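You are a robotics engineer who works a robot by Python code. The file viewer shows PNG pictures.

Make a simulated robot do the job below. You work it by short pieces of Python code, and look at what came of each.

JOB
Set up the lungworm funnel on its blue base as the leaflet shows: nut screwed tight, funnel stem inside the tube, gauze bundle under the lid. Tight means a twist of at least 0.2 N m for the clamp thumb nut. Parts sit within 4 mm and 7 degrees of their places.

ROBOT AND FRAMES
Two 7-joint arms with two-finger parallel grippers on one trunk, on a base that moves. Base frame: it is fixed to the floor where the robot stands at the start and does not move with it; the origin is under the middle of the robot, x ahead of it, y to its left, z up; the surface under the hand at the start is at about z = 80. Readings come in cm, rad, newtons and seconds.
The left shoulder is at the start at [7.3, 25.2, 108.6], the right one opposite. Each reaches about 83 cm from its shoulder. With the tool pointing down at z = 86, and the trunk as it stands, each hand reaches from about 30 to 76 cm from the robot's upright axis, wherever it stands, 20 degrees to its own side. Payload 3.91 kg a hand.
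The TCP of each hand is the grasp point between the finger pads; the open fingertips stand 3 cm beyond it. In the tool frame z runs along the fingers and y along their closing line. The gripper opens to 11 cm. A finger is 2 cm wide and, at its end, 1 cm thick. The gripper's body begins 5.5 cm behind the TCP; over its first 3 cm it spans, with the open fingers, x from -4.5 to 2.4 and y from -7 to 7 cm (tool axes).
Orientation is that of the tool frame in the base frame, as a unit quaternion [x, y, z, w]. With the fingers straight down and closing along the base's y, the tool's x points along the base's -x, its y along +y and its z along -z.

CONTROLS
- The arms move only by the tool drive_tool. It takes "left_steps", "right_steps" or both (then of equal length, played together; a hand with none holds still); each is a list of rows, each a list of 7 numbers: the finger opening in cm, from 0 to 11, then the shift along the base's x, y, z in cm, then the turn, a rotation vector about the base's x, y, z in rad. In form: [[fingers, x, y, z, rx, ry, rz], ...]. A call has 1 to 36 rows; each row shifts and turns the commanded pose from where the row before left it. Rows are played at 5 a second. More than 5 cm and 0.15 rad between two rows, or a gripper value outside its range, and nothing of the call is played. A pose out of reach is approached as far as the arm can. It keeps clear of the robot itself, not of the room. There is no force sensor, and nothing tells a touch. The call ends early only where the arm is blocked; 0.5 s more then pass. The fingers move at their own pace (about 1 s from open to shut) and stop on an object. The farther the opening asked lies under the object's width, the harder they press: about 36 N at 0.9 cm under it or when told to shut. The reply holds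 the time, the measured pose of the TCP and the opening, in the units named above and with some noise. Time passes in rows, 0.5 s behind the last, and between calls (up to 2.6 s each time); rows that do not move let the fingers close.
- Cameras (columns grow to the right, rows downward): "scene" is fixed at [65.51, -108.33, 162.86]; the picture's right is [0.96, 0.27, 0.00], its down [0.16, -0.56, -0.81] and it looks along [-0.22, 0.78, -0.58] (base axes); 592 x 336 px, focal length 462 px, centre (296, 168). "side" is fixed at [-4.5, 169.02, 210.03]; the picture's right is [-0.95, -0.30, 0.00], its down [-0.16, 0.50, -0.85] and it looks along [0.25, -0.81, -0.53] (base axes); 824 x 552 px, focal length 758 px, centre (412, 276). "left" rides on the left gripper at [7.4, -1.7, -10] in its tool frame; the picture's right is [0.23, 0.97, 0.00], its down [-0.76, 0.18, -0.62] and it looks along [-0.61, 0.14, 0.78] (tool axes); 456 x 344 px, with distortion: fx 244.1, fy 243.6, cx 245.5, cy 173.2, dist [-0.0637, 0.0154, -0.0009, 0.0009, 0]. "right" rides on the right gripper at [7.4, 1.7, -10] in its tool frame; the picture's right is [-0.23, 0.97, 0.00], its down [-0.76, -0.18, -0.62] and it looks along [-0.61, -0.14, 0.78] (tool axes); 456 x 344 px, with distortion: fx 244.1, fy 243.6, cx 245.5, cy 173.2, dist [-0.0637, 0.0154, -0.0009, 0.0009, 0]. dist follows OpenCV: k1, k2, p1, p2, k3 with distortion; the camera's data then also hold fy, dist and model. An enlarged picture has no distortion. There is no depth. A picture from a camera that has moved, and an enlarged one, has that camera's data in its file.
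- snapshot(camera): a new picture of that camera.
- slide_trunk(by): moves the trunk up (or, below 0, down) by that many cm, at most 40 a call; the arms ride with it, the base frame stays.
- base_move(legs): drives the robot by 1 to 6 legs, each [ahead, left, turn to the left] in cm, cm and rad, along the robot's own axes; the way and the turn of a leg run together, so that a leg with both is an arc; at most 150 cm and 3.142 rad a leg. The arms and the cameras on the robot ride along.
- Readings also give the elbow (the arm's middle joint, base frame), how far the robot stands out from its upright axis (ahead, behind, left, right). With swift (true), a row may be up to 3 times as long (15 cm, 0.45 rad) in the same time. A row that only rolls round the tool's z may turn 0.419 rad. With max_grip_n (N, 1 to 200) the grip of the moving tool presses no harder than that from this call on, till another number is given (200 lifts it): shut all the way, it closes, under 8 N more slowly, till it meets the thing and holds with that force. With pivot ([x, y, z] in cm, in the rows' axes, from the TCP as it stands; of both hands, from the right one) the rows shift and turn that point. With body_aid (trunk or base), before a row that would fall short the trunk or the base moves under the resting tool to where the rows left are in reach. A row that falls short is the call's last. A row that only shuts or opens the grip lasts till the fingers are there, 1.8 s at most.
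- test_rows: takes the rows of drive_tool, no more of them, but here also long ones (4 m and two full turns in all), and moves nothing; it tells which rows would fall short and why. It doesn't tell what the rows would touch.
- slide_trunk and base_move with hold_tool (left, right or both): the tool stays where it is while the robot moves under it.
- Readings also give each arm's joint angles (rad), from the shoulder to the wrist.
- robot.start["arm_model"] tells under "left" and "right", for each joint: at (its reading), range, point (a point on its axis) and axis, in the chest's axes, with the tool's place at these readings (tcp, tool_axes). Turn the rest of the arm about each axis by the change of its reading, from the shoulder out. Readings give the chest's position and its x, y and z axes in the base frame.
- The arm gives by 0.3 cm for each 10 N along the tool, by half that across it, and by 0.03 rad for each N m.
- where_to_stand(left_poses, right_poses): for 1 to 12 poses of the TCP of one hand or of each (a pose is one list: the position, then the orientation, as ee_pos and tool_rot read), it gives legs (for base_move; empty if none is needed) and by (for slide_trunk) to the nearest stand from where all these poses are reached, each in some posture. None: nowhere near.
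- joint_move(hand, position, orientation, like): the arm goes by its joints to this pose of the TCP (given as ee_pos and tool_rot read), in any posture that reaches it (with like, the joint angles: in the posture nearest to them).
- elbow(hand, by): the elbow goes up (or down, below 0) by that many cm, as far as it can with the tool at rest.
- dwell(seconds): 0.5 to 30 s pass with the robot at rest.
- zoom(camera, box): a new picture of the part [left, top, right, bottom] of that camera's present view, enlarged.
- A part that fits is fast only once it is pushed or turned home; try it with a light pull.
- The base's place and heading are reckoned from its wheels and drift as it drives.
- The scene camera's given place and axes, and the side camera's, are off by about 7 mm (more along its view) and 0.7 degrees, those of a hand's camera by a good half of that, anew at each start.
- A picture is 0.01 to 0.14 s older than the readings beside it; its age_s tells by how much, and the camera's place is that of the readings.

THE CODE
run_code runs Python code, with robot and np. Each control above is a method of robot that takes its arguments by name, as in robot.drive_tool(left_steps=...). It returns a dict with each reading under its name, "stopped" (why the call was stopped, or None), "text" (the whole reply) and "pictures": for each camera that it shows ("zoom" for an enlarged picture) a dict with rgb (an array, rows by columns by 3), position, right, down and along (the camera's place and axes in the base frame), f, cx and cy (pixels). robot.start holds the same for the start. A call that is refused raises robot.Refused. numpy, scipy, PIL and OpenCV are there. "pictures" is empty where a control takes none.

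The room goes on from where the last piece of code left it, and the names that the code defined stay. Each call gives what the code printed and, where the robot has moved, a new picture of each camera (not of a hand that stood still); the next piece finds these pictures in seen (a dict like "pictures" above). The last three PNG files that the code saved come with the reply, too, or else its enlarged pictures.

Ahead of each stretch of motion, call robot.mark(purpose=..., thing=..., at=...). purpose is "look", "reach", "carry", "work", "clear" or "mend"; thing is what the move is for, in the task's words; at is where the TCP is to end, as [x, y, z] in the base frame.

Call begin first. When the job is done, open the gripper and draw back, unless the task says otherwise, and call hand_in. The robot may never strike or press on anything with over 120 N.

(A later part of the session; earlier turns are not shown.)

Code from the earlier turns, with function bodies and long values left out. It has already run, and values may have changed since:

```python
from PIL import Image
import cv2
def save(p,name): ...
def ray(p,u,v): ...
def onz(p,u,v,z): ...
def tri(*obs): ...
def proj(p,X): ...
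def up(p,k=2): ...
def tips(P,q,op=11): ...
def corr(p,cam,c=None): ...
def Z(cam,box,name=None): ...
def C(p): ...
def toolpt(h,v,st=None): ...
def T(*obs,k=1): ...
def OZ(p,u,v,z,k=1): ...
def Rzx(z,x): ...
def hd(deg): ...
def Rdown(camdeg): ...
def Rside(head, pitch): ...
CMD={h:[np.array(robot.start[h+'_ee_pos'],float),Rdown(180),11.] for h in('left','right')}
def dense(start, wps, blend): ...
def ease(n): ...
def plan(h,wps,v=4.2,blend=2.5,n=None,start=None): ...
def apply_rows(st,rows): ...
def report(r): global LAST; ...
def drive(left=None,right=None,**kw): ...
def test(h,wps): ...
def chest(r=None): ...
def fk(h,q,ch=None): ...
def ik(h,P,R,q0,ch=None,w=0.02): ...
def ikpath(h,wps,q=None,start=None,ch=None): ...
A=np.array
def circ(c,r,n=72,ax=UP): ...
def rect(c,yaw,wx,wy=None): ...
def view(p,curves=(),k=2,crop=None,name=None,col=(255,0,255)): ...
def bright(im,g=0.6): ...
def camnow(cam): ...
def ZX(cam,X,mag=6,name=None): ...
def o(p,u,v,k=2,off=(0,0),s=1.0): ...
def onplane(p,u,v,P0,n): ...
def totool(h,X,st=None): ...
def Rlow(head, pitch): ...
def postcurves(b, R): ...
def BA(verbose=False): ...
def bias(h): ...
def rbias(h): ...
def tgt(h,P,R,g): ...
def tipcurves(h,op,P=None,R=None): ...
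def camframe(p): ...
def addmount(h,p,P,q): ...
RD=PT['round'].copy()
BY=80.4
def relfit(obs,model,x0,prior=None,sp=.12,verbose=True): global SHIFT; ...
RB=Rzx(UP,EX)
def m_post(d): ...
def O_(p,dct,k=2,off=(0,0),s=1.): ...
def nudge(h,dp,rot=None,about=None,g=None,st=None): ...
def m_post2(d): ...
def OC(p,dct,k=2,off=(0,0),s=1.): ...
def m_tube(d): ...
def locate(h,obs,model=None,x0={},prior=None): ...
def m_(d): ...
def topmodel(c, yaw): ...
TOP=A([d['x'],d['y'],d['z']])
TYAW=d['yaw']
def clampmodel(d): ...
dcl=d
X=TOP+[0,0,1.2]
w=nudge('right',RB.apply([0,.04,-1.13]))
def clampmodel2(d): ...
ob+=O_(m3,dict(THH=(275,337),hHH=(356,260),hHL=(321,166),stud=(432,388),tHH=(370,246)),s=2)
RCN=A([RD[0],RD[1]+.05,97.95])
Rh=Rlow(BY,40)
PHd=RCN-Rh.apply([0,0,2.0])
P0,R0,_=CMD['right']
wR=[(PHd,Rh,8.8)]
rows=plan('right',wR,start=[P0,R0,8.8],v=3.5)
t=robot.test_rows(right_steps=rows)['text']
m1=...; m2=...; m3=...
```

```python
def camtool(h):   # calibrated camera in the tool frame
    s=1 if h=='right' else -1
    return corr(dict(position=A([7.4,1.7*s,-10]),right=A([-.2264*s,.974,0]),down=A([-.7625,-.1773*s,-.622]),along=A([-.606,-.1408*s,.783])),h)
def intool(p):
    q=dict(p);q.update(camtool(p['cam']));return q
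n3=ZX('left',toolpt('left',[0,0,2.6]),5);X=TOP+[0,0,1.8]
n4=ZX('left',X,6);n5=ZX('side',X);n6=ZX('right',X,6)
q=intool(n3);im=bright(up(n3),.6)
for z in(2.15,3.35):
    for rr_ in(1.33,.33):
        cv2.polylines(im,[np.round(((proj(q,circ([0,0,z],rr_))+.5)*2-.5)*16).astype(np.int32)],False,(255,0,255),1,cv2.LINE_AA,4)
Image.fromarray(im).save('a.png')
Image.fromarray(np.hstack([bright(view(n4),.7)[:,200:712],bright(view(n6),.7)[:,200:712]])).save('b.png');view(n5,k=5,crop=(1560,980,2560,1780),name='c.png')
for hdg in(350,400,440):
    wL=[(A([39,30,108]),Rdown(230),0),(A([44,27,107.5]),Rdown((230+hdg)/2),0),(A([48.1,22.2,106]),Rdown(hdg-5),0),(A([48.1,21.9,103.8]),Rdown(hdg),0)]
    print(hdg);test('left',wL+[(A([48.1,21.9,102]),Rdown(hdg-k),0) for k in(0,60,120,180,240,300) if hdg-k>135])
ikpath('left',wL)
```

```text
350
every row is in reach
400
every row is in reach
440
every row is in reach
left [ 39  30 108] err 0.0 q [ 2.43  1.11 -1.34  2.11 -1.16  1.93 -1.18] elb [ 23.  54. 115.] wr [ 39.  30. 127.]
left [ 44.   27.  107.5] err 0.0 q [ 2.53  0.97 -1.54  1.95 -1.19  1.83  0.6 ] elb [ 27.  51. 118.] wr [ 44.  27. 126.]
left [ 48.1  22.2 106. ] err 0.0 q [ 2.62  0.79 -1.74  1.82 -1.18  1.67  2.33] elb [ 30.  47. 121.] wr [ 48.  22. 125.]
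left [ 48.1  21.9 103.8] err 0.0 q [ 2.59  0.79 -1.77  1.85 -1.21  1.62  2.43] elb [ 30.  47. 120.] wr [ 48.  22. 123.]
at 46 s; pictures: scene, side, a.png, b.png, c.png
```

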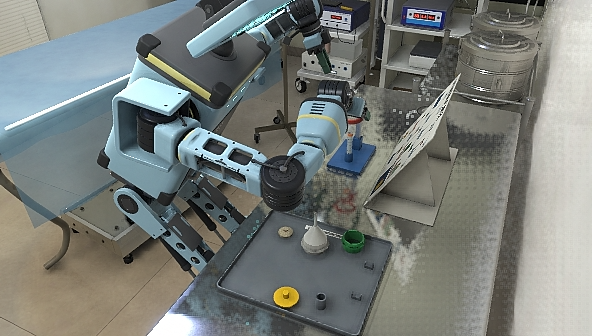

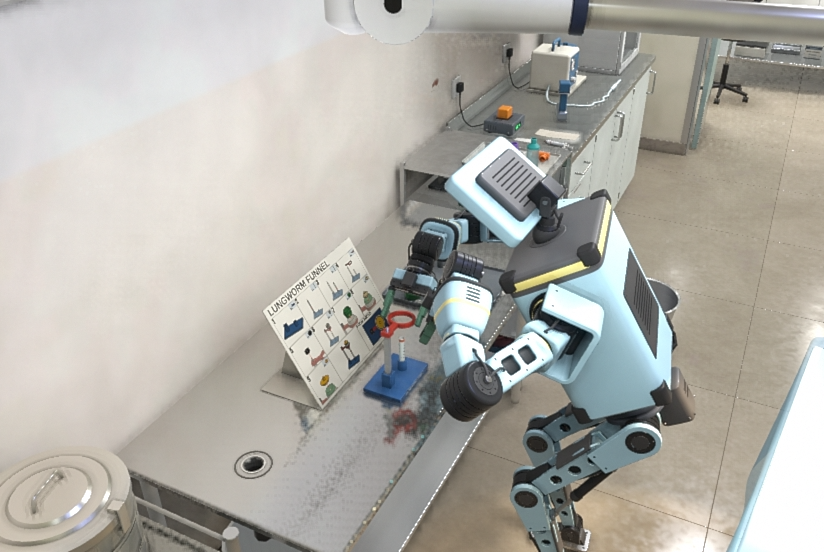

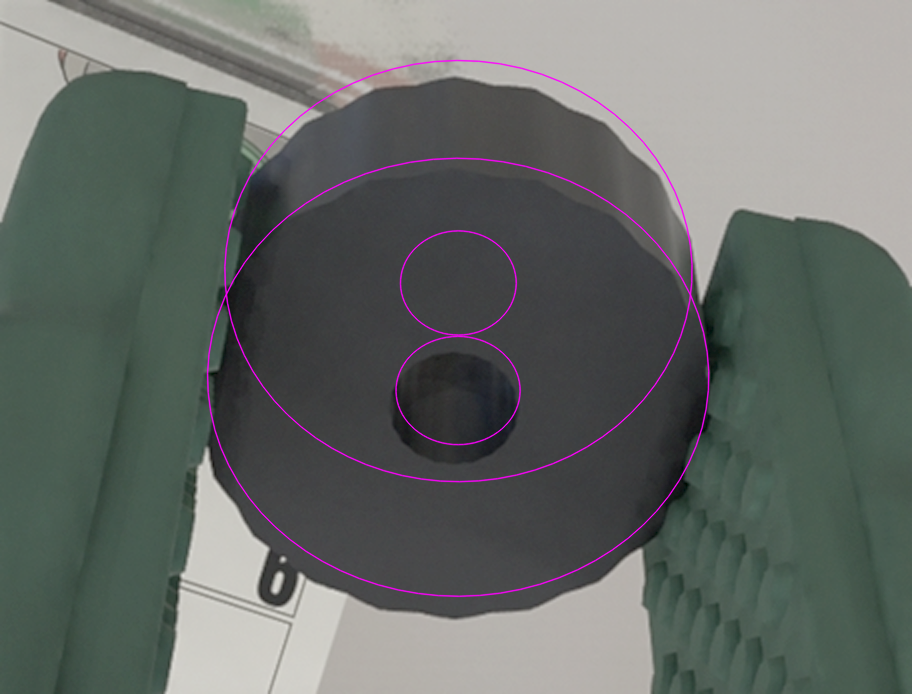

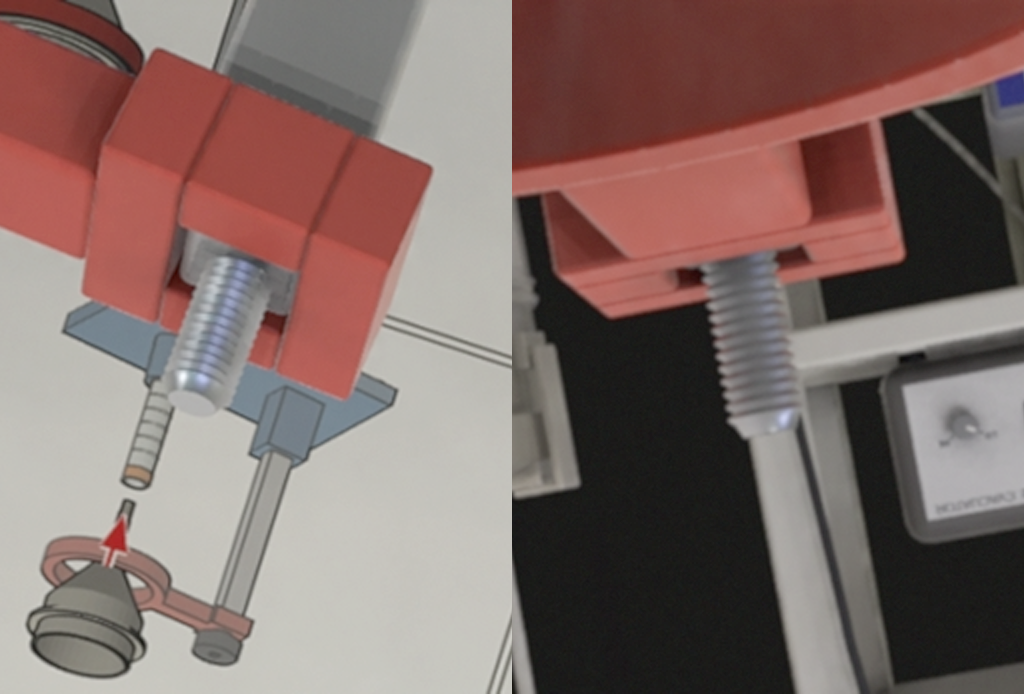

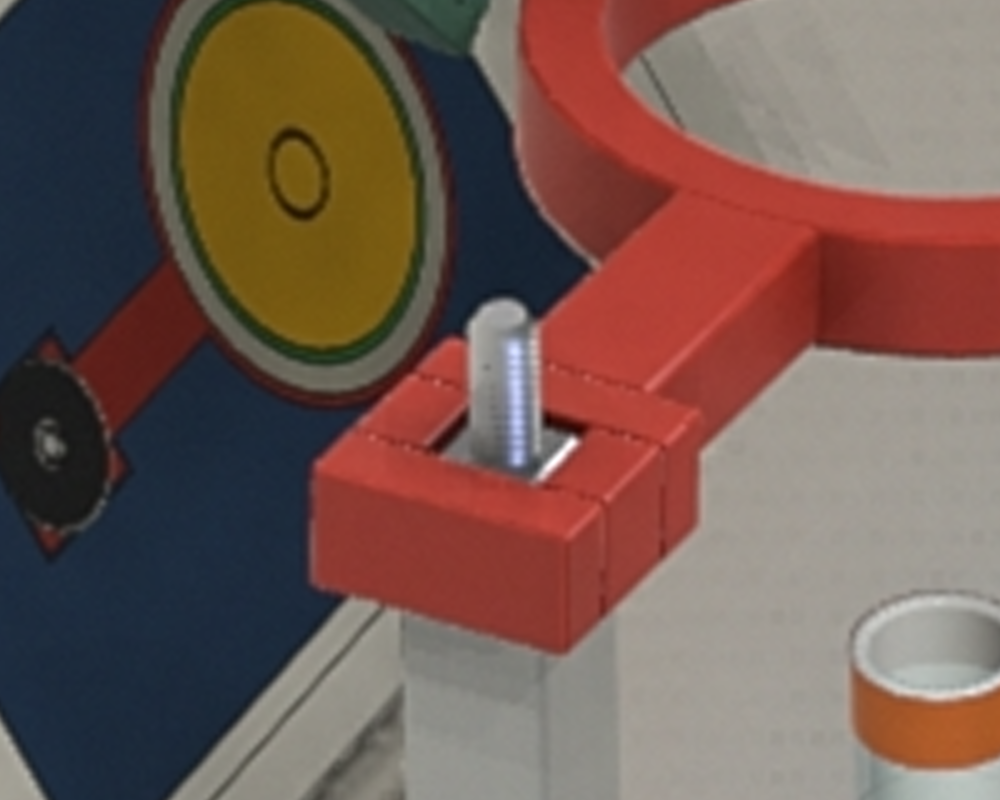

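```python
ob=O_(n4,dict(stud=(394,402)))+O_(n6,dict(stud=(464,435)))+O_(n5,dict(stud=(500,309)),5,(1560,980),.5)
d=relfit(ob,lambda d:dict(stud=A([d['x'],d['y'],d['z']])),dict(x=48.1,y=21.9,z=99.9),sp=.1)
STUD=A([d['x'],d['y'],d['z']]);SH0=dict(SHIFT)
Rn=Rdown(440);PN=STUD+[0,0,.8]-Rn.apply([-.08,0,3.3])
wL=[(A([39,30,108]),Rdown(230),0),(A([44,27,107.5]),Rdown(335),0),(PN+[0,.3,2.2],Rdown(428),0),(PN,Rn,0)]
rl=plan('left',wL,v=4.6);print(len(rl),np.linalg.norm(A(rl)[:,4:],axis=1).max())
rr=[[7.55,0,0,0,0,0,0]]*len(rl)
t=robot.test_rows(left_steps=rl,right_steps=rr)['text'];print(t)
if t.startswith('every row'):
    robot.mark(purpose='carry',thing='clamp thumb nut',at=PN.round(1).tolist())
    r=drive(left=rl,right=rr)
    X=STUD
    n4=ZX('left',X,3.5);n5=ZX('side',X);n6=ZX('right',X+[0,0,.5],5)
    Image.fromarray(bright(view(n4),.6)).save('a.png');Image.fromarray(bright(view(n6),.6)).save('b.png');view(n5,k=3,crop=(736,428,1736,1228),name='c.png')
```

```text
{'x': (48.099, 0.073), 'y': (21.931, 0.089), 'z': (100.015, 0.071)}
cam shifts {'left': [-0.04, 0.02, -0.08], 'right': [-0.05, 0.01, 0.0], 'side': [0.09, -0.03, 0.08]}
[('le', 'stud', [-0.1, 0.2]), ('ri', 'stud', [-0.1, 0.0]), ('si', 'stud', [0.1, 0.1])]
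35 0.142192524683173
every row is in reach
left [ 48.05  22.07 104.15] err [-0.06  0.06  0.04] [-0.002 -0.001 -0.002] open 2.59 q [2.588, 0.798, -1.747, 1.85, -1.203, 1.644, 2.431] elb [30.22, 46.67, 119.79]
right [46.68 12.8  99.21] err [ 0.04  0.17 -0.03] [-0.002  0.005  0.004] open 7.51 q [1.916, 0.262, -1.271, 1.824, 1.351, -0.99, 0.127] elb [39.75, -30.86, 103.23]
t 53.5 stopped None chest [5.72, 0.1, 109.62]
at 53 s; pictures: scene, right, left, side, a.png, b.png, c.png
```

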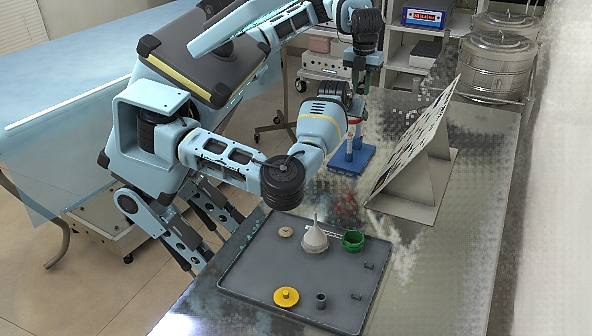

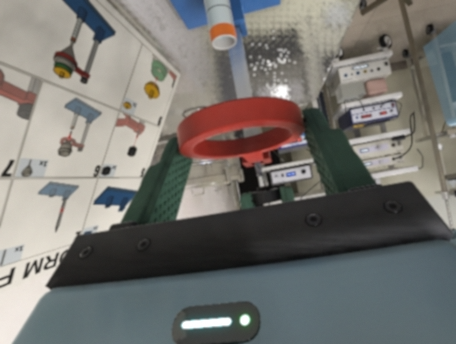

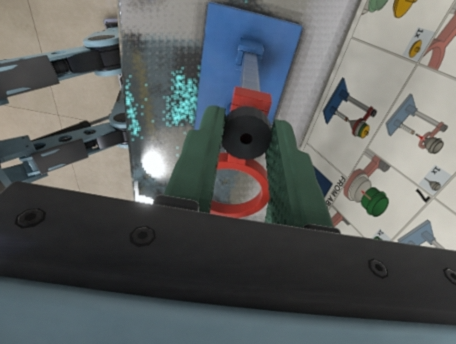

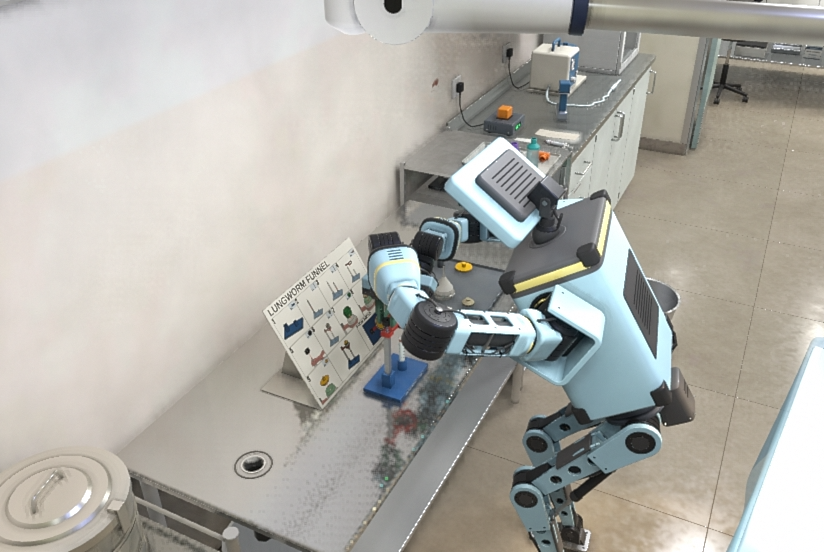

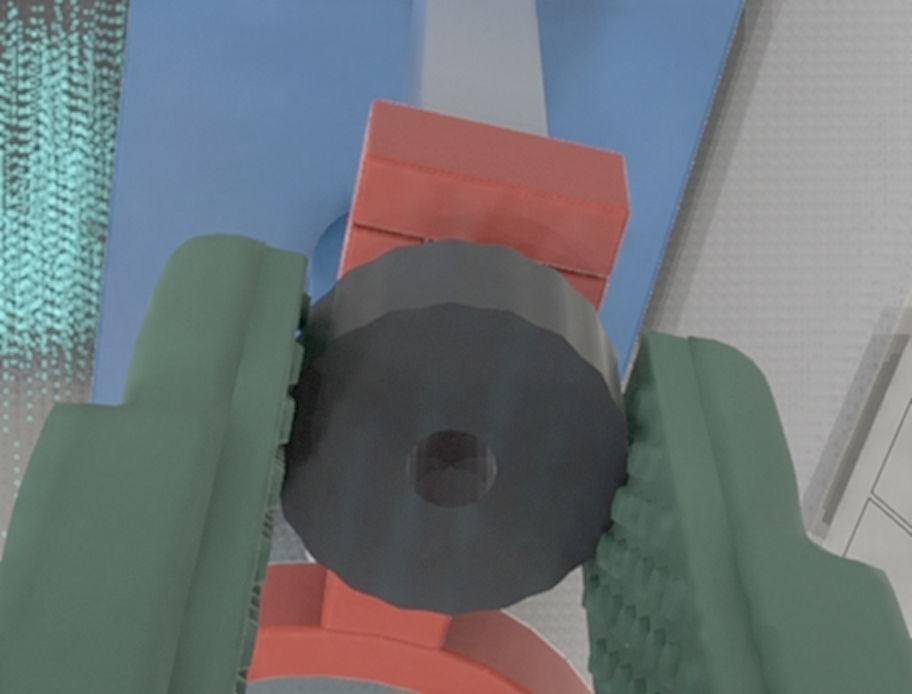

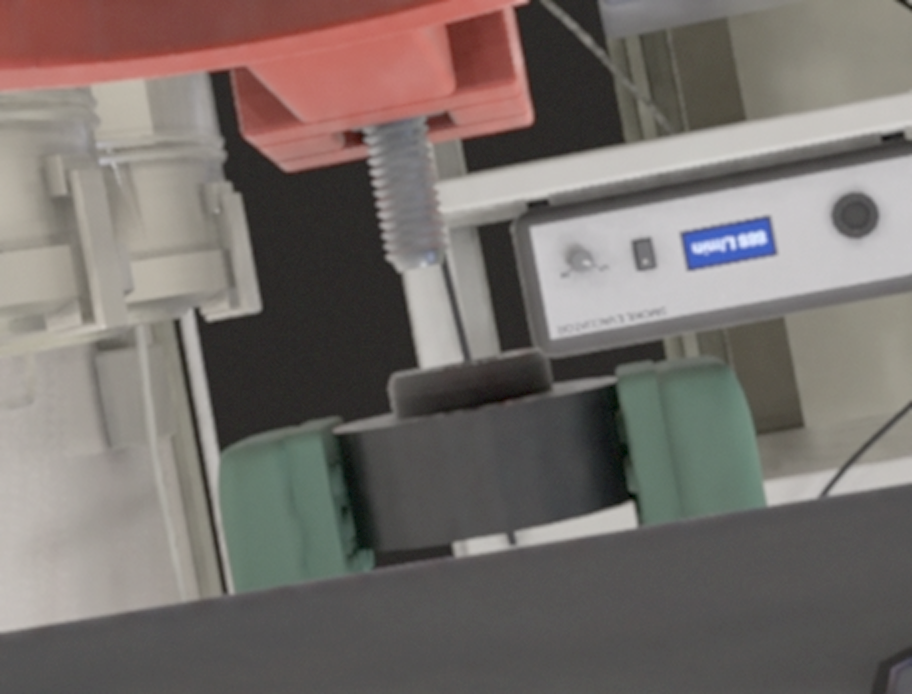

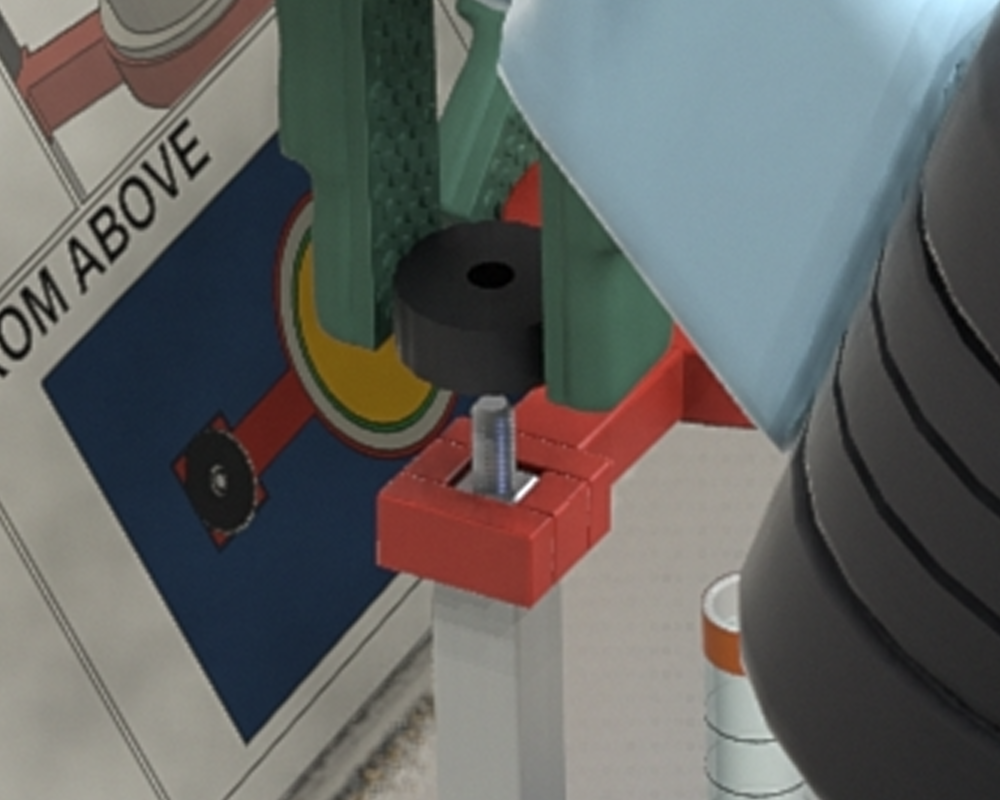

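```python
def nutmodel(d):
    M=clampmodel(dict(dcl,dx=d['cx'],dy=d['cy'],dz=d['cz'],rx=d['crx'],ry=0,yaw=d['cyaw']));S=STUD
    b=S+[d['dx'],d['dy'],d['dz']];ax=A([d['tx'],d['ty'],1.])
    M.update(stud=S,nb=circ(b,d['r'],ax=ax),nt=circ(b+ax*d['h'],d['r'],ax=ax),nh=b+ax*d['h']);return M
ob=O_(n6,dict(stud=(420,268),THH=(287,172),TLH=(534,123)),s=1.5)+OC(n6,dict(nb=[(345,434),(400,420),(480,405),(560,393),(610,386)],nt=[(375,550),(450,541),(520,531),(590,513),(628,501)]),s=1.5)
ob+=O_(n5,dict(stud=(492,402),nh=(491,274),THH=(377,497),TLH=(531,540),BHH=(379,567),BLH=(531,610),TLL=(611,460)),3,(736,428),.5)+OC(n5,dict(nb=[(410,370),(440,386),(490,396),(530,391)],nt=[(395,275),(420,238),(470,223),(520,222)]),3,(736,428),.7)
ob+=O_(n4,dict(nh=(451,468),TLH=(364,158),THH=(629,210),BLH=(372,98),BHH=(626,153)),s=1.2)+OC(n4,dict(nt=[(453,302),(383,312),(520,315),(453,613),(382,600),(525,600),(283,490),(627,470)],nb=[(453,238),(391,248),(517,251)]),s=1.5)
d=relfit(ob,nutmodel,dict(dx=0,dy=0,dz=1,tx=0,ty=0,r=1.34,h=1.2,cx=-.05,cy=-.1,cz=.2,crx=4,cyaw=0),prior=dict(tx=.01,ty=.01));dn=d
```

```text
{'dx': (-0.18, 0.022), 'dy': (0.394, 0.049), 'dz': (1.341, 0.029), 'tx': (-0.006, 0.007), 'ty': (-0.006, 0.007), 'r': (1.339, 0.013), 'h': (1.093, 0.015), 'cx': (-0.074, 0.023), 'cy': (-0.049, 0.04), 'cz': (0.237, 0.029), 'crx': (5.15, 0.602), 'cyaw': (0.92, 0.379)}
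cam shifts {'left': [0.09, -0.18, -0.06], 'right': [0.04, 0.13, -0.03], 'side': [0.06, 0.02, 0.07]}
[('ri', 'stud', [0.5, -0.1]), ('ri', 'THH', [0.0, -1.9]), ('ri', 'TLH', [-1.4, -1.4]), ('ri', 'nb', [1.2]), ('ri', 'nb', [-2.0]), ('ri', 'nb', [-2.4]), ('ri', 'nb', [-0.4]), ('ri', 'nb', [2.0]), ('ri', 'nt', [-0.0]), ('ri', 'nt', [-0.6]), ('ri', 'nt', [0.5]), ('ri', 'nt', [-0.7]), ('ri', 'nt', [-0.9]), ('si', 'stud', [0.0, -0.0]), ('si', 'nh', [0.0, 0.7]), ('si', 'THH', [0.4, -0.3]), ('si', 'TLH', [0.4, -0.3]), ('si', 'BHH', [-0.5, -0.6]), ('si', 'BLH', [-0.1, -0.5]), ('si', 'TLL', [-0.0, 0.1]), ('si', 'nb', [0.3]), ('si', 'nb', [0.7]), ('si', 'nb', [0.2]), ('si', 'nb', [0.2]), ('si', 'nt', [0.2]), ('si', 'nt', [-0.6]), ('si', 'nt', [0.0]), ('si', 'nt', [-0.4]), ('le', 'nh', [0.5, 0.2]), ('le', 'TLH', [0.6, -1.6]), ('le', 'THH', [0.2, -0.7]), ('le', 'BLH', [0.1, 0.4]), ('le', 'BHH', [-1.5, -1.0]), ('le', 'nt', [-1.0]), ('le', 'nt', [-1.8]), ('le', 'nt', [-0.4]), ('le', 'nt', [-0.5]), ('le', 'nt', [-0.3]), ('le', 'nt', [-0.6]), ('le', 'nt', [2.5]), ('le', 'nt', [1.4]), ('le', 'nb', [-0.3]), ('le', 'nb', [-0.6]), ('le', 'nb', [0.5])]
at 53 s; pictures: none, as the robot has not moved
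```

```python
ws=[nudge('left',[-d['dx'],-d['dy'],-z]) for z in(.6,1.12)]
rows=plan('left',ws[:1],n=2);rows+=plan('left',ws[1:],n=2,start=apply_rows(CMD['left'],rows))
robot.mark(purpose='carry',thing='clamp thumb nut',at=ws[-1][0].round(1).tolist())
r=drive(left=rows)
def nutviews():
    global n4,n5,n6
    n4=ZX('left',STUD,3.5);n5=ZX('side',STUD);n6=ZX('right',STUD,5)
    Image.fromarray(bright(view(n4),.6)).save('a.png');Image.fromarray(bright(view(n6),.6)).save('b.png');Image.fromarray(bright(view(n5,k=5,crop=(1560,980,2560,1780)),.7)).save('c.png')
nutviews()
```

```text
left [ 48.28  21.85 103.03] err [-0.01  0.23  0.04] [-0.002 -0.001  0.   ] open 2.59 q [2.566, 0.794, -1.754, 1.855, -1.223, 1.623, 2.436] elb [30.45, 47.09, 119.24]
right [46.68 12.79 99.22] err [ 0.04  0.16 -0.02] [ 0.001  0.004 -0.001] open 7.51 q [1.916, 0.262, -1.271, 1.824, 1.351, -0.99, 0.127] elb [39.75, -30.86, 103.23]
t 54.6 stopped None chest [5.72, 0.1, 109.62]
at 55 s; pictures: scene, left, side, a.png, b.png, c.png
```

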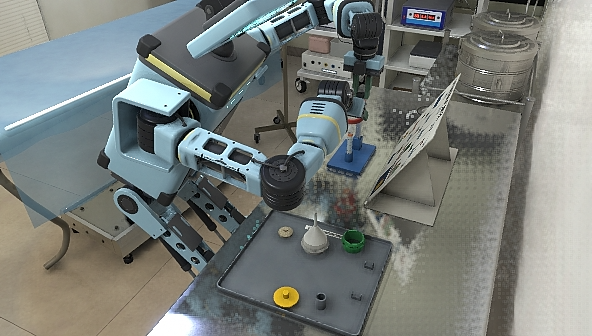

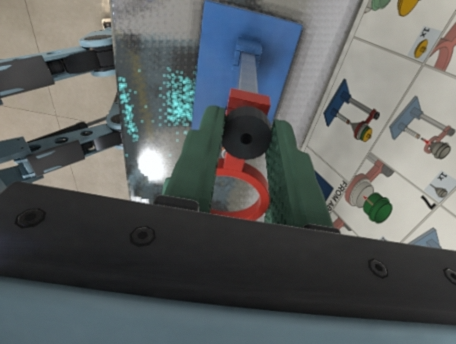

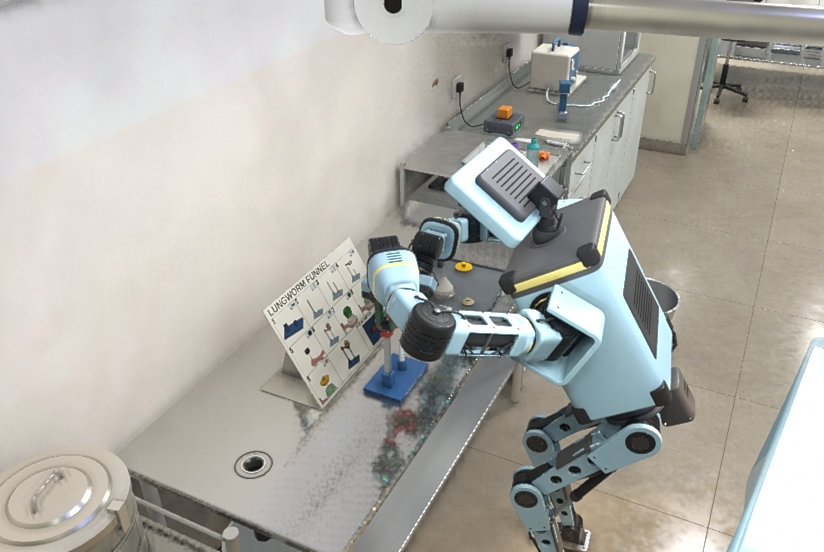

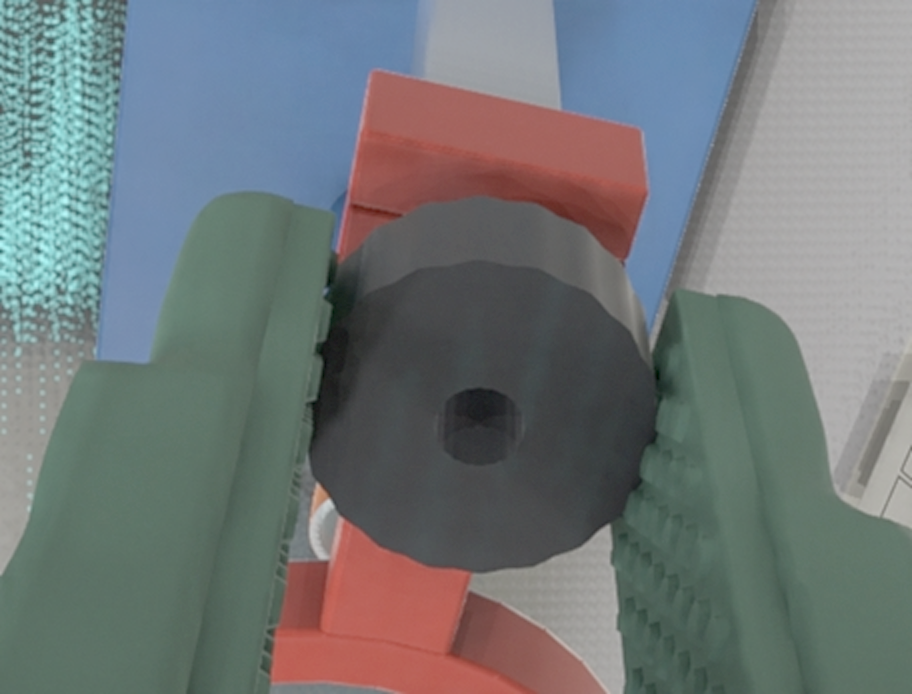

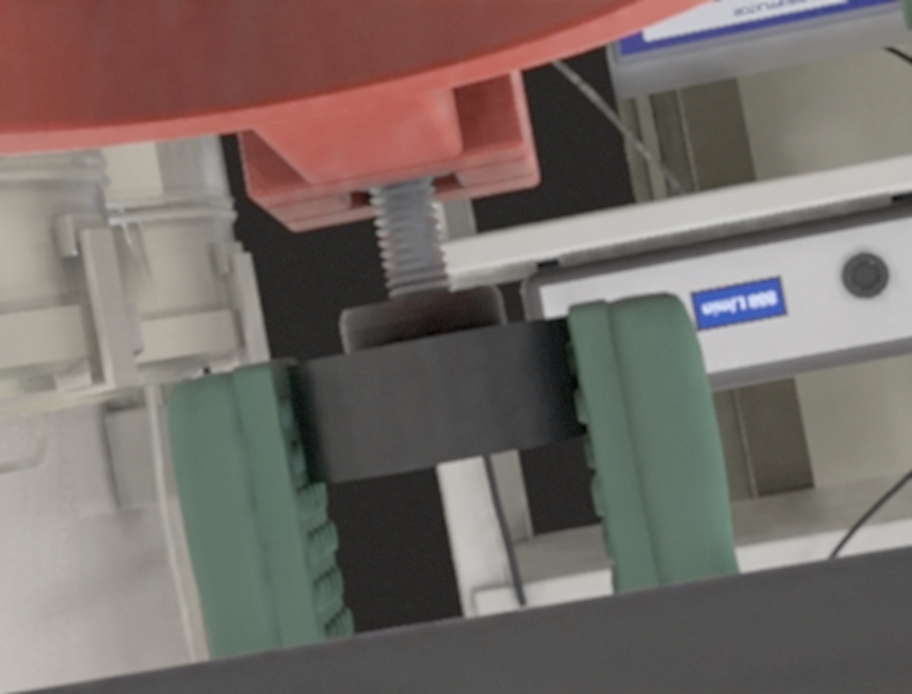

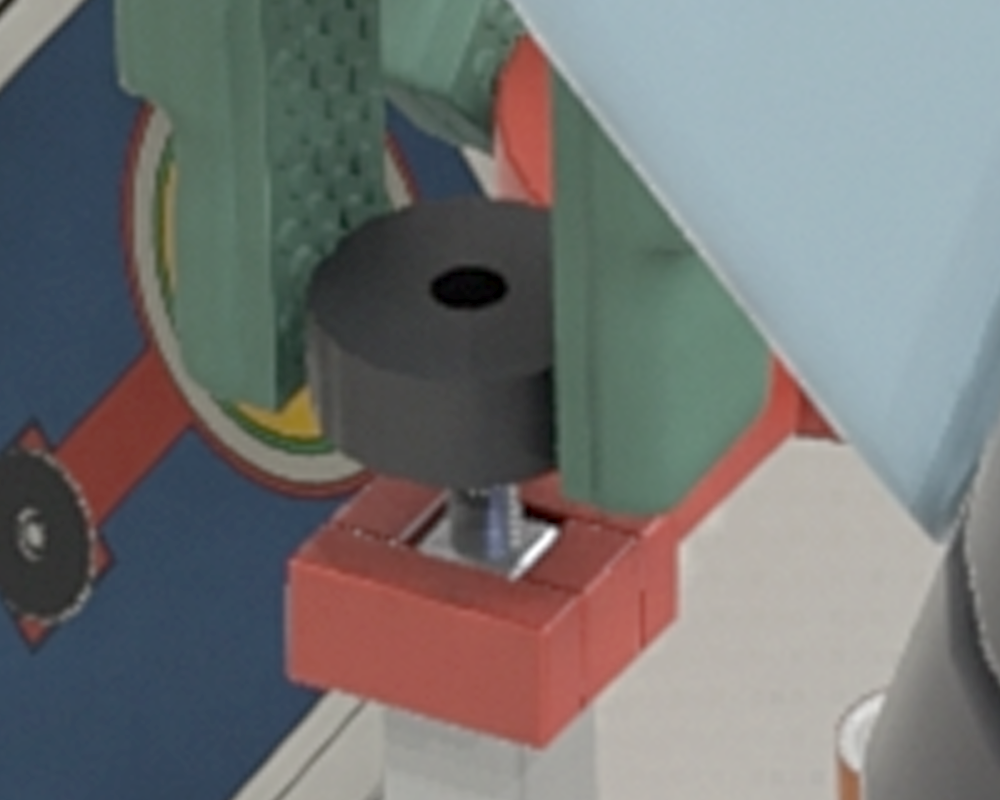

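```python
def nutmodel2(d):
    M=nutmodel(d);S=STUD+[d['sx'],d['sy'],0];b=STUD+[d['dx'],d['dy'],d['dz']]
    M['boss']=circ(b-[0,0,d['hb']],d['rb']);return M
ob=O_(n6,dict(THH=(293,232),TLH=(540,184)),s=1.5)+OC(n6,dict(nb=[(300,364),(360,350),(440,335),(520,323),(565,318)],nt=[(332,483),(420,467),(490,454),(545,445),(585,436)],boss=[(345,311),(420,295),(498,286)]),s=1.5)
ob+=O_(n5,dict(nh=(469,287),THH=(287,562),TLH=(542,633),BHH=(289,680),BLH=(542,751),BLL=(678,615)),5,(1560,980),.5)+OC(n5,dict(nb=[(330,448),(390,475),(470,488),(540,478)],nt=[(308,290),(345,235),(420,203),(480,198),(540,208)]),5,(1560,980),.7)
ob+=O_(n4,dict(nh=(479,426),TLH=(363,133),THH=(649,189),BLH=(371,67),BHH=(643,126)),s=1.2)+OC(n4,dict(nt=[(481,260),(411,270),(548,273),(481,571),(410,558),(553,558),(311,448),(655,428)],nb=[(481,196),(419,206),(545,209)]),s=1.5)
d=relfit(ob,nutmodel2,dict(dn,dx=0,dy=0,dz=.2,sx=0,sy=0,hb=.4,rb=.75),prior=dict(tx=.01,ty=.01,sx=.01,sy=.01,rb=.02,cx=.03,cy=.03,cz=.03,crx=1,h=.02),verbose=False)
print('relative to block',d['dx']-(d['cx']-dn['cx']),d['dy']-(d['cy']-dn['cy']))
```

```text
{'dx': (0.05, 0.031), 'dy': (0.092, 0.038), 'dz': (0.11, 0.034), 'tx': (-0.007, 0.007), 'ty': (-0.014, 0.006), 'r': (1.332, 0.012), 'h': (1.112, 0.013), 'cx': (-0.06, 0.028), 'cy': (-0.057, 0.029), 'cz': (0.232, 0.028), 'crx': (4.922, 0.437), 'cyaw': (0.533, 0.357), 'sx': (-0.0, 0.01), 'sy': (0.0, 0.01), 'hb': (0.422, 0.019), 'rb': (0.751, 0.02)}
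relative to block 0.035983471934310264 0.10055550386324558
at 55 s; pictures: none, as the robot has not moved
```

```python
w=nudge('left',[-.03,-.07,-.4])
robot.mark(purpose='work',thing='clamp thumb nut',at=w[0].round(1).tolist())
r=drive(left=plan('left',[w],n=3))
nutviews()
```

```text
left [ 48.47  21.77 102.58] err [ 0.21  0.22 -0.01] [-0.002 -0.001  0.   ] open 2.59 q [2.559, 0.792, -1.758, 1.857, -1.23, 1.616, 2.438] elb [30.6, 46.66, 119.37]
right [46.68 12.8  99.22] err [ 0.04  0.17 -0.02] [0.001 0.005 0.003] open 7.51 q [1.916, 0.262, -1.271, 1.824, 1.351, -0.99, 0.127] elb [39.75, -30.86, 103.23]
t 55.4 stopped None chest [5.72, 0.1, 109.62]
at 55 s; pictures: scene, left, side, a.png, b.png, c.png
```

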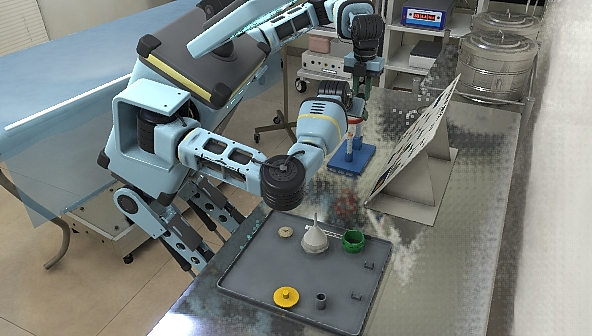

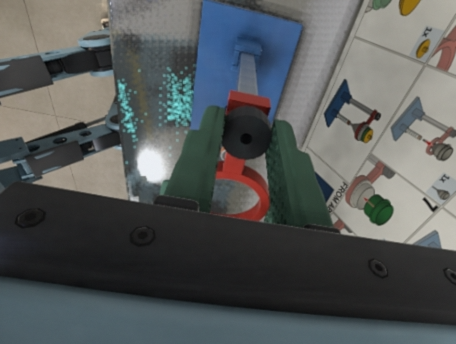

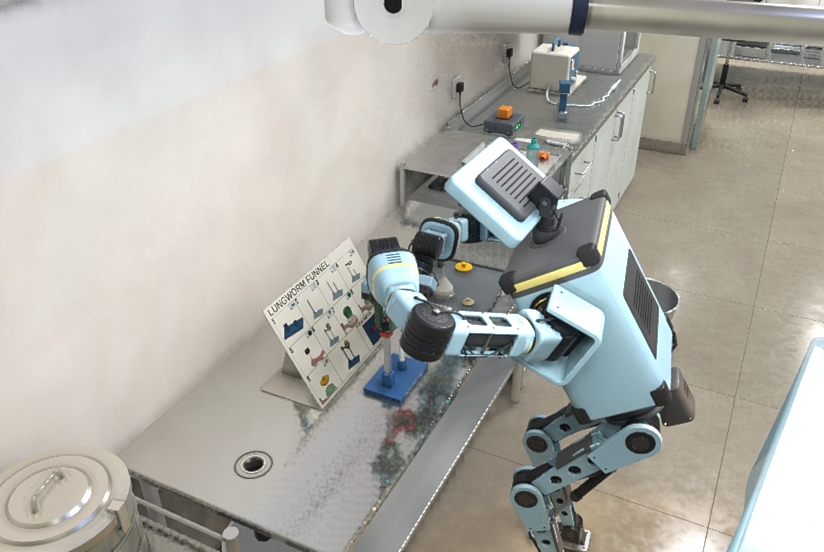

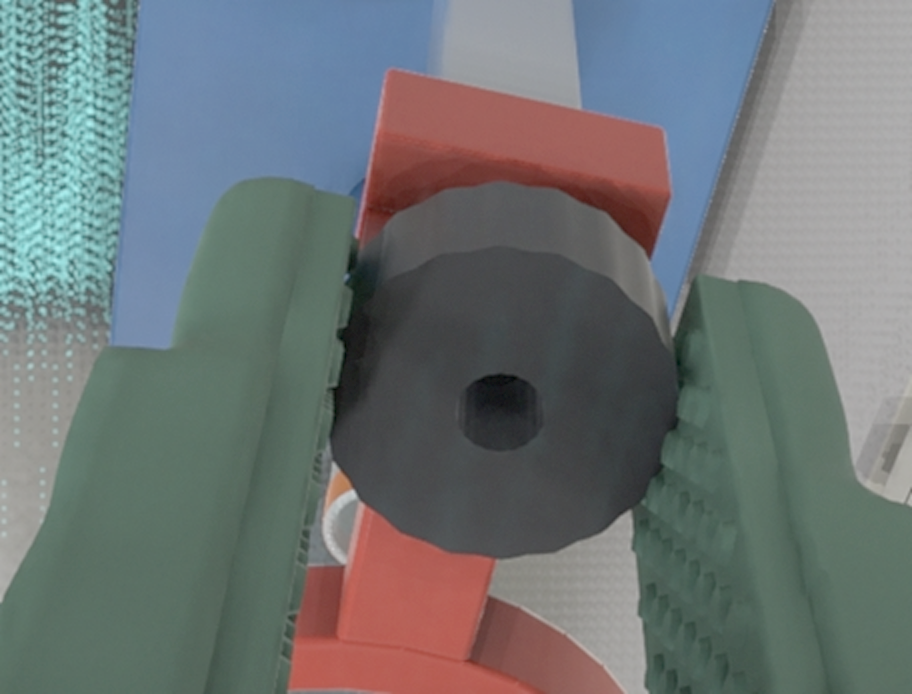

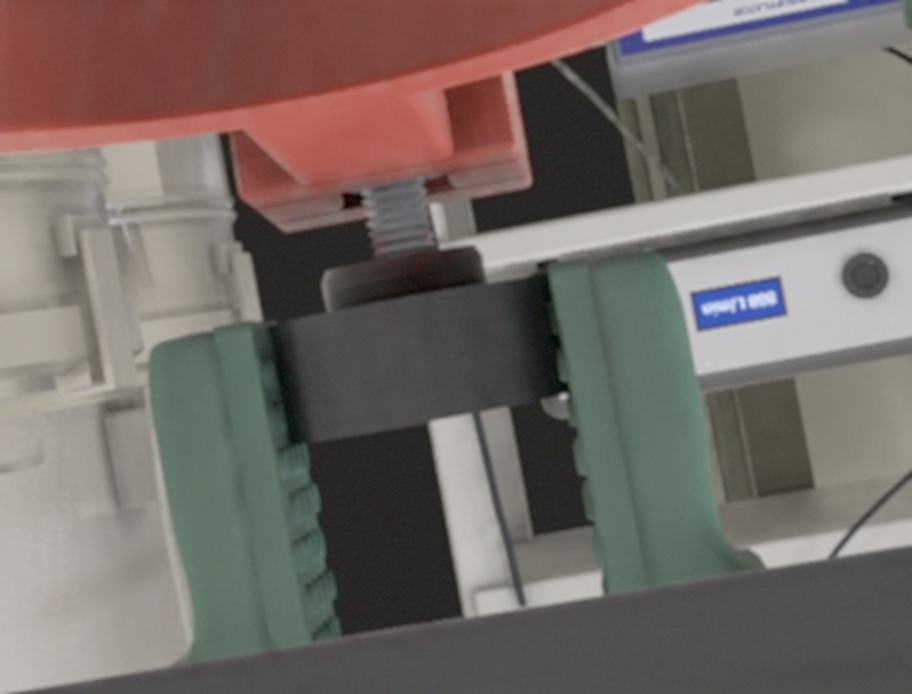

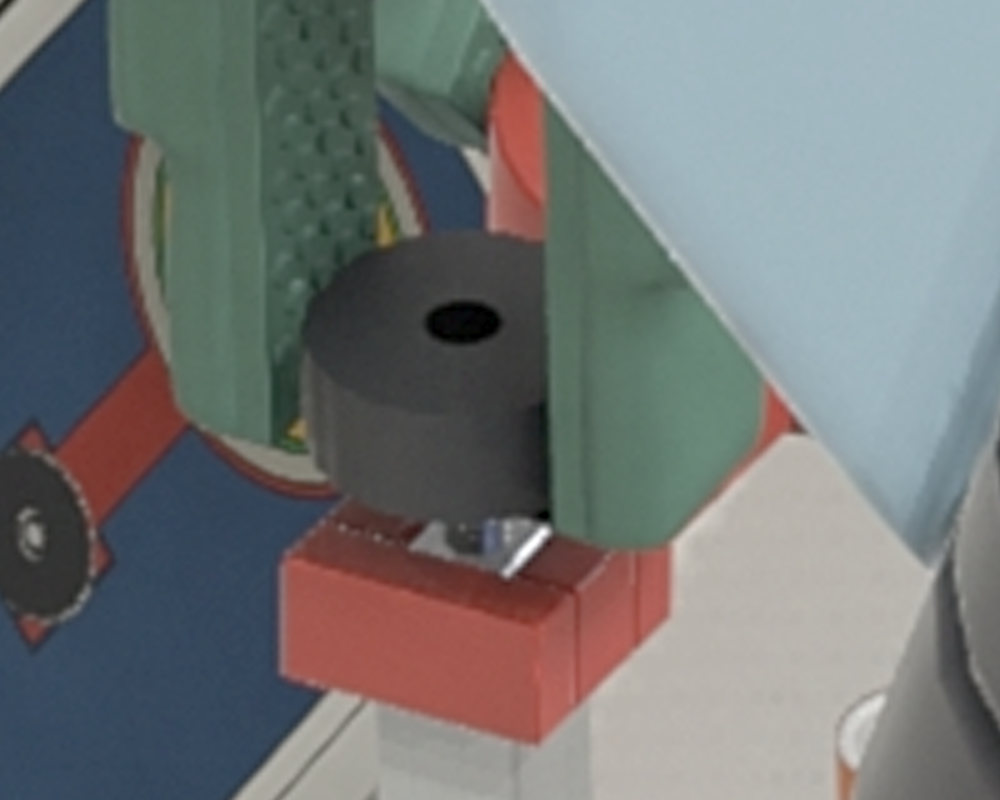

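```python
w=nudge('left',[-.1,0,-.4])
robot.mark(purpose='work',thing='clamp thumb nut',at=w[0].round(1).tolist())
r=drive(left=plan('left',[w],n=3))
nutviews()
```

```text
left [ 48.23  21.8  102.37] err [0.07 0.25 0.18] [-0.002 -0.001  0.   ] open 2.59 q [2.555, 0.794, -1.759, 1.862, -1.234, 1.613, 2.442] elb [30.34, 46.8, 119.26]
right [46.67 12.8  99.23] err [ 0.03  0.17 -0.01] [0.001 0.005 0.003] open 7.51 q [1.916, 0.262, -1.271, 1.824, 1.351, -0.99, 0.127] elb [39.75, -30.86, 103.23]
t 56.1 stopped None chest [5.71, 0.11, 109.62]
at 56 s; pictures: scene, side, a.png, b.png, c.png
```

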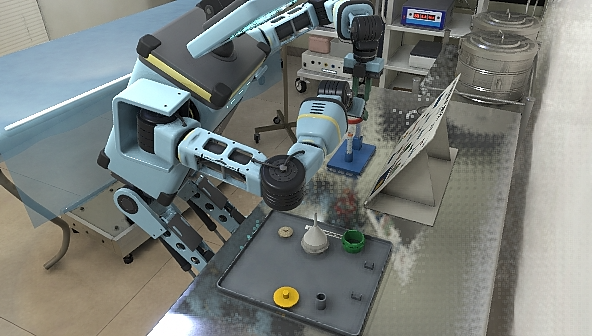

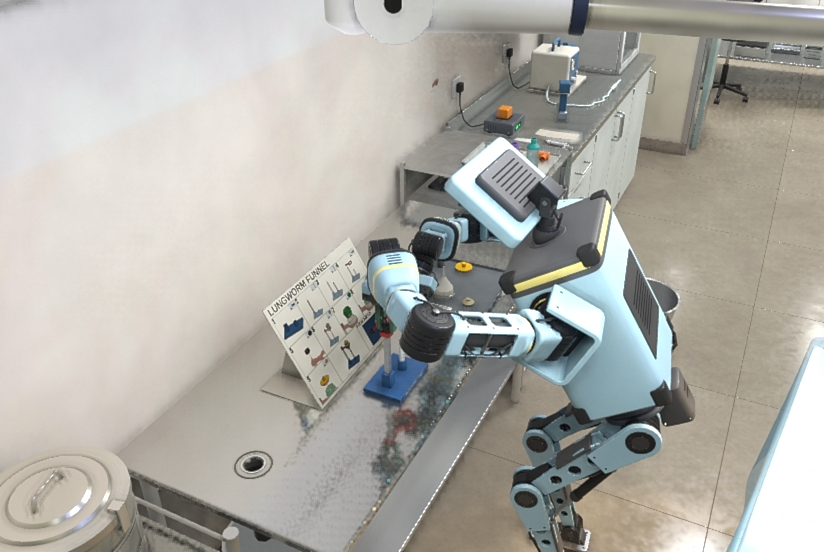

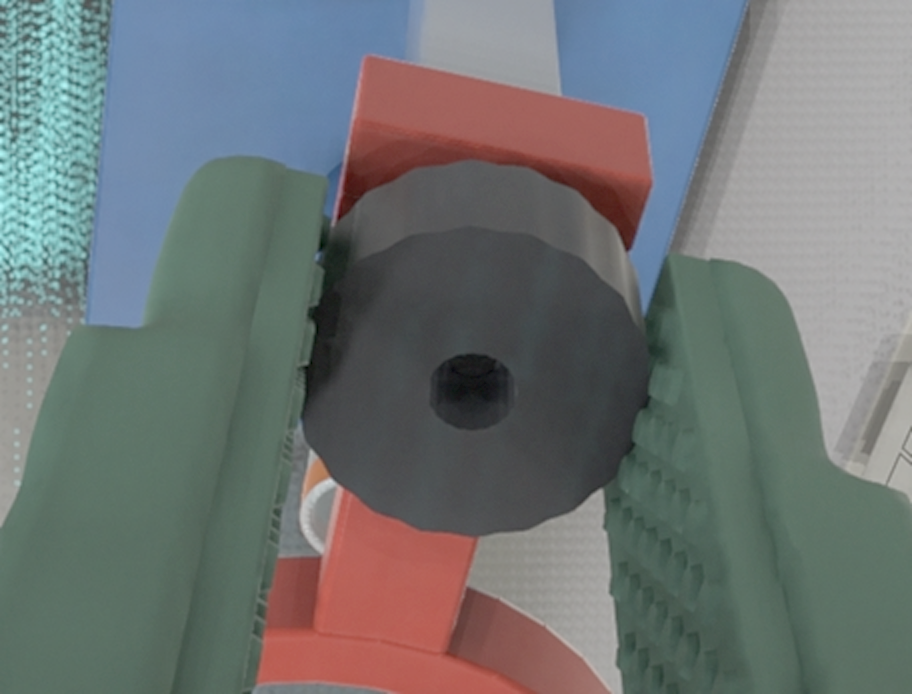

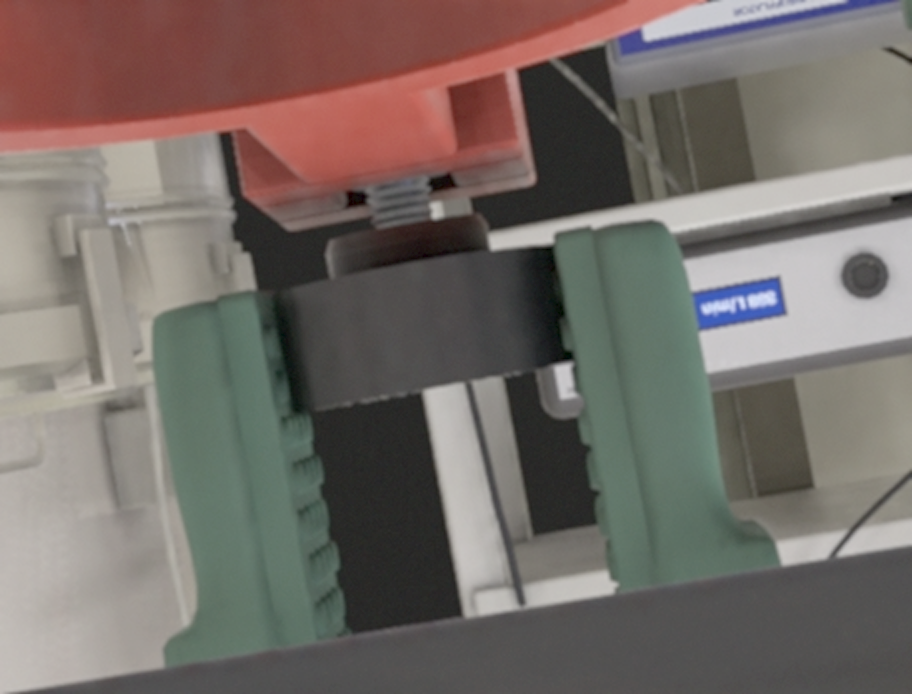

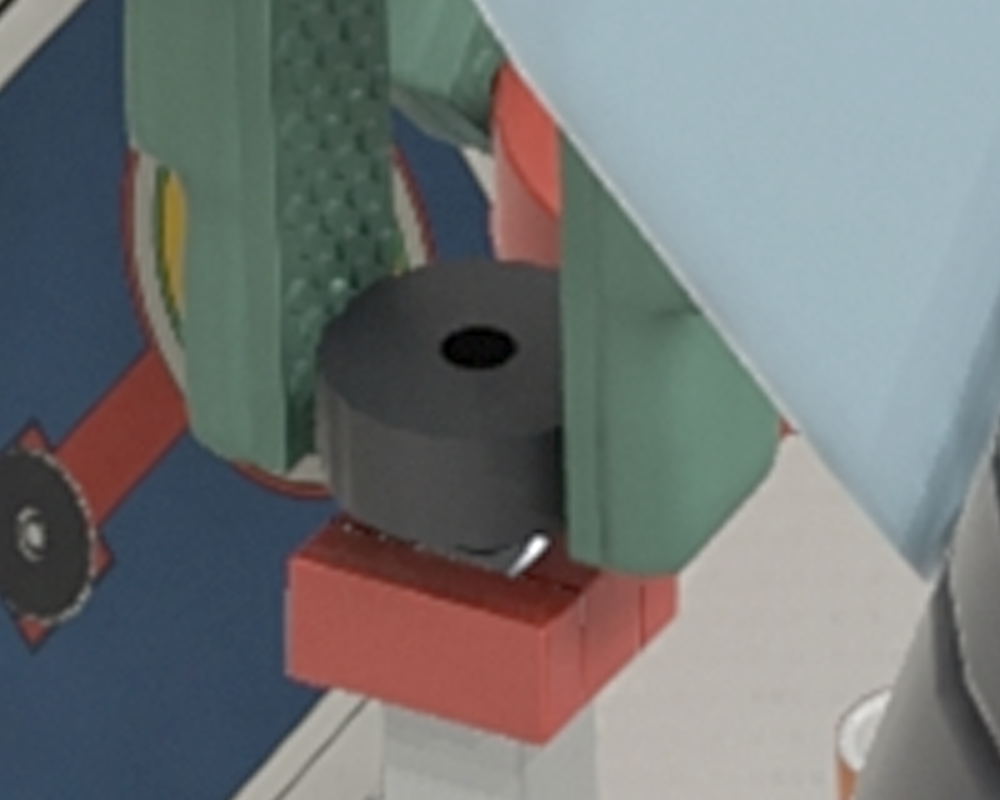

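```python
def turn(ang,dz,step=.14,g=0):
    n=int(np.ceil(abs(ang)/step));e=np.diff(np.r_[0,ease(n+2)])
    return [[g,0,0,float(dz*k),0,0,float(ang*k)] for k in e]
robot.mark(purpose='work',thing='clamp thumb nut',at=(CMD['left'][0]-[0,0,.3]).round(1).tolist())
r=drive(left=turn(-np.pi,-.15),max_grip_n=22)
print(r['text'])
nutviews()
```

```text
left [ 48.3   21.66 102.28] err [0.14 0.11 0.24] [0.002 0.004 0.003] open 2.54 q [2.356, 0.799, -1.503, 1.859, -1.33, 1.758, -0.653] elb [31.82, 46.87, 115.04]
right [46.56 12.81 99.17] err [-0.08  0.18 -0.07] [-0.001  0.003  0.003] open 7.51 q [1.916, 0.262, -1.271, 1.824, 1.351, -0.99, 0.129] elb [39.65, -31.08, 103.14]
t 61.4 stopped None chest [5.51, 0.06, 109.6]
clock: 61.4
left_ee_pos: [48.3, 21.66, 102.28]
left_tool_rot: [-0.644, 0.765, 0.002, -0.001]
left_opening: 2.54
left_joint angles: [2.356, 0.799, -1.503, 1.859, -1.33, 1.758, -0.653]
left_elbow: [31.82, 46.87, 115.04]
right_ee_pos: [46.56, 12.81, 99.17]
right_tool_rot: [-0.586, 0.692, 0.274, 0.321]
right_opening: 7.51
right_joint angles: [1.916, 0.262, -1.271, 1.824, 1.351, -0.99, 0.129]
right_elbow: [39.65, -31.08, 103.14]
left joints allow a turn about the tool's z of: [2.269, -3.665]
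trunk travel left (down, up): [-34.9, 16.5]
robot x, y, heading: [0.36, 0.13, -0.006]
stands out: [54.2, 30.7, 53.7, 37.2]
chest position: [5.51, 0.06, 109.6]
chest axes: [[0.8594, 0.0, -0.5113], [-0.0001, 1.0, -0.0001], [0.5113, 0.0001, 0.8594]]
at 61 s; pictures: scene, left, side, a.png, b.png, c.png
```

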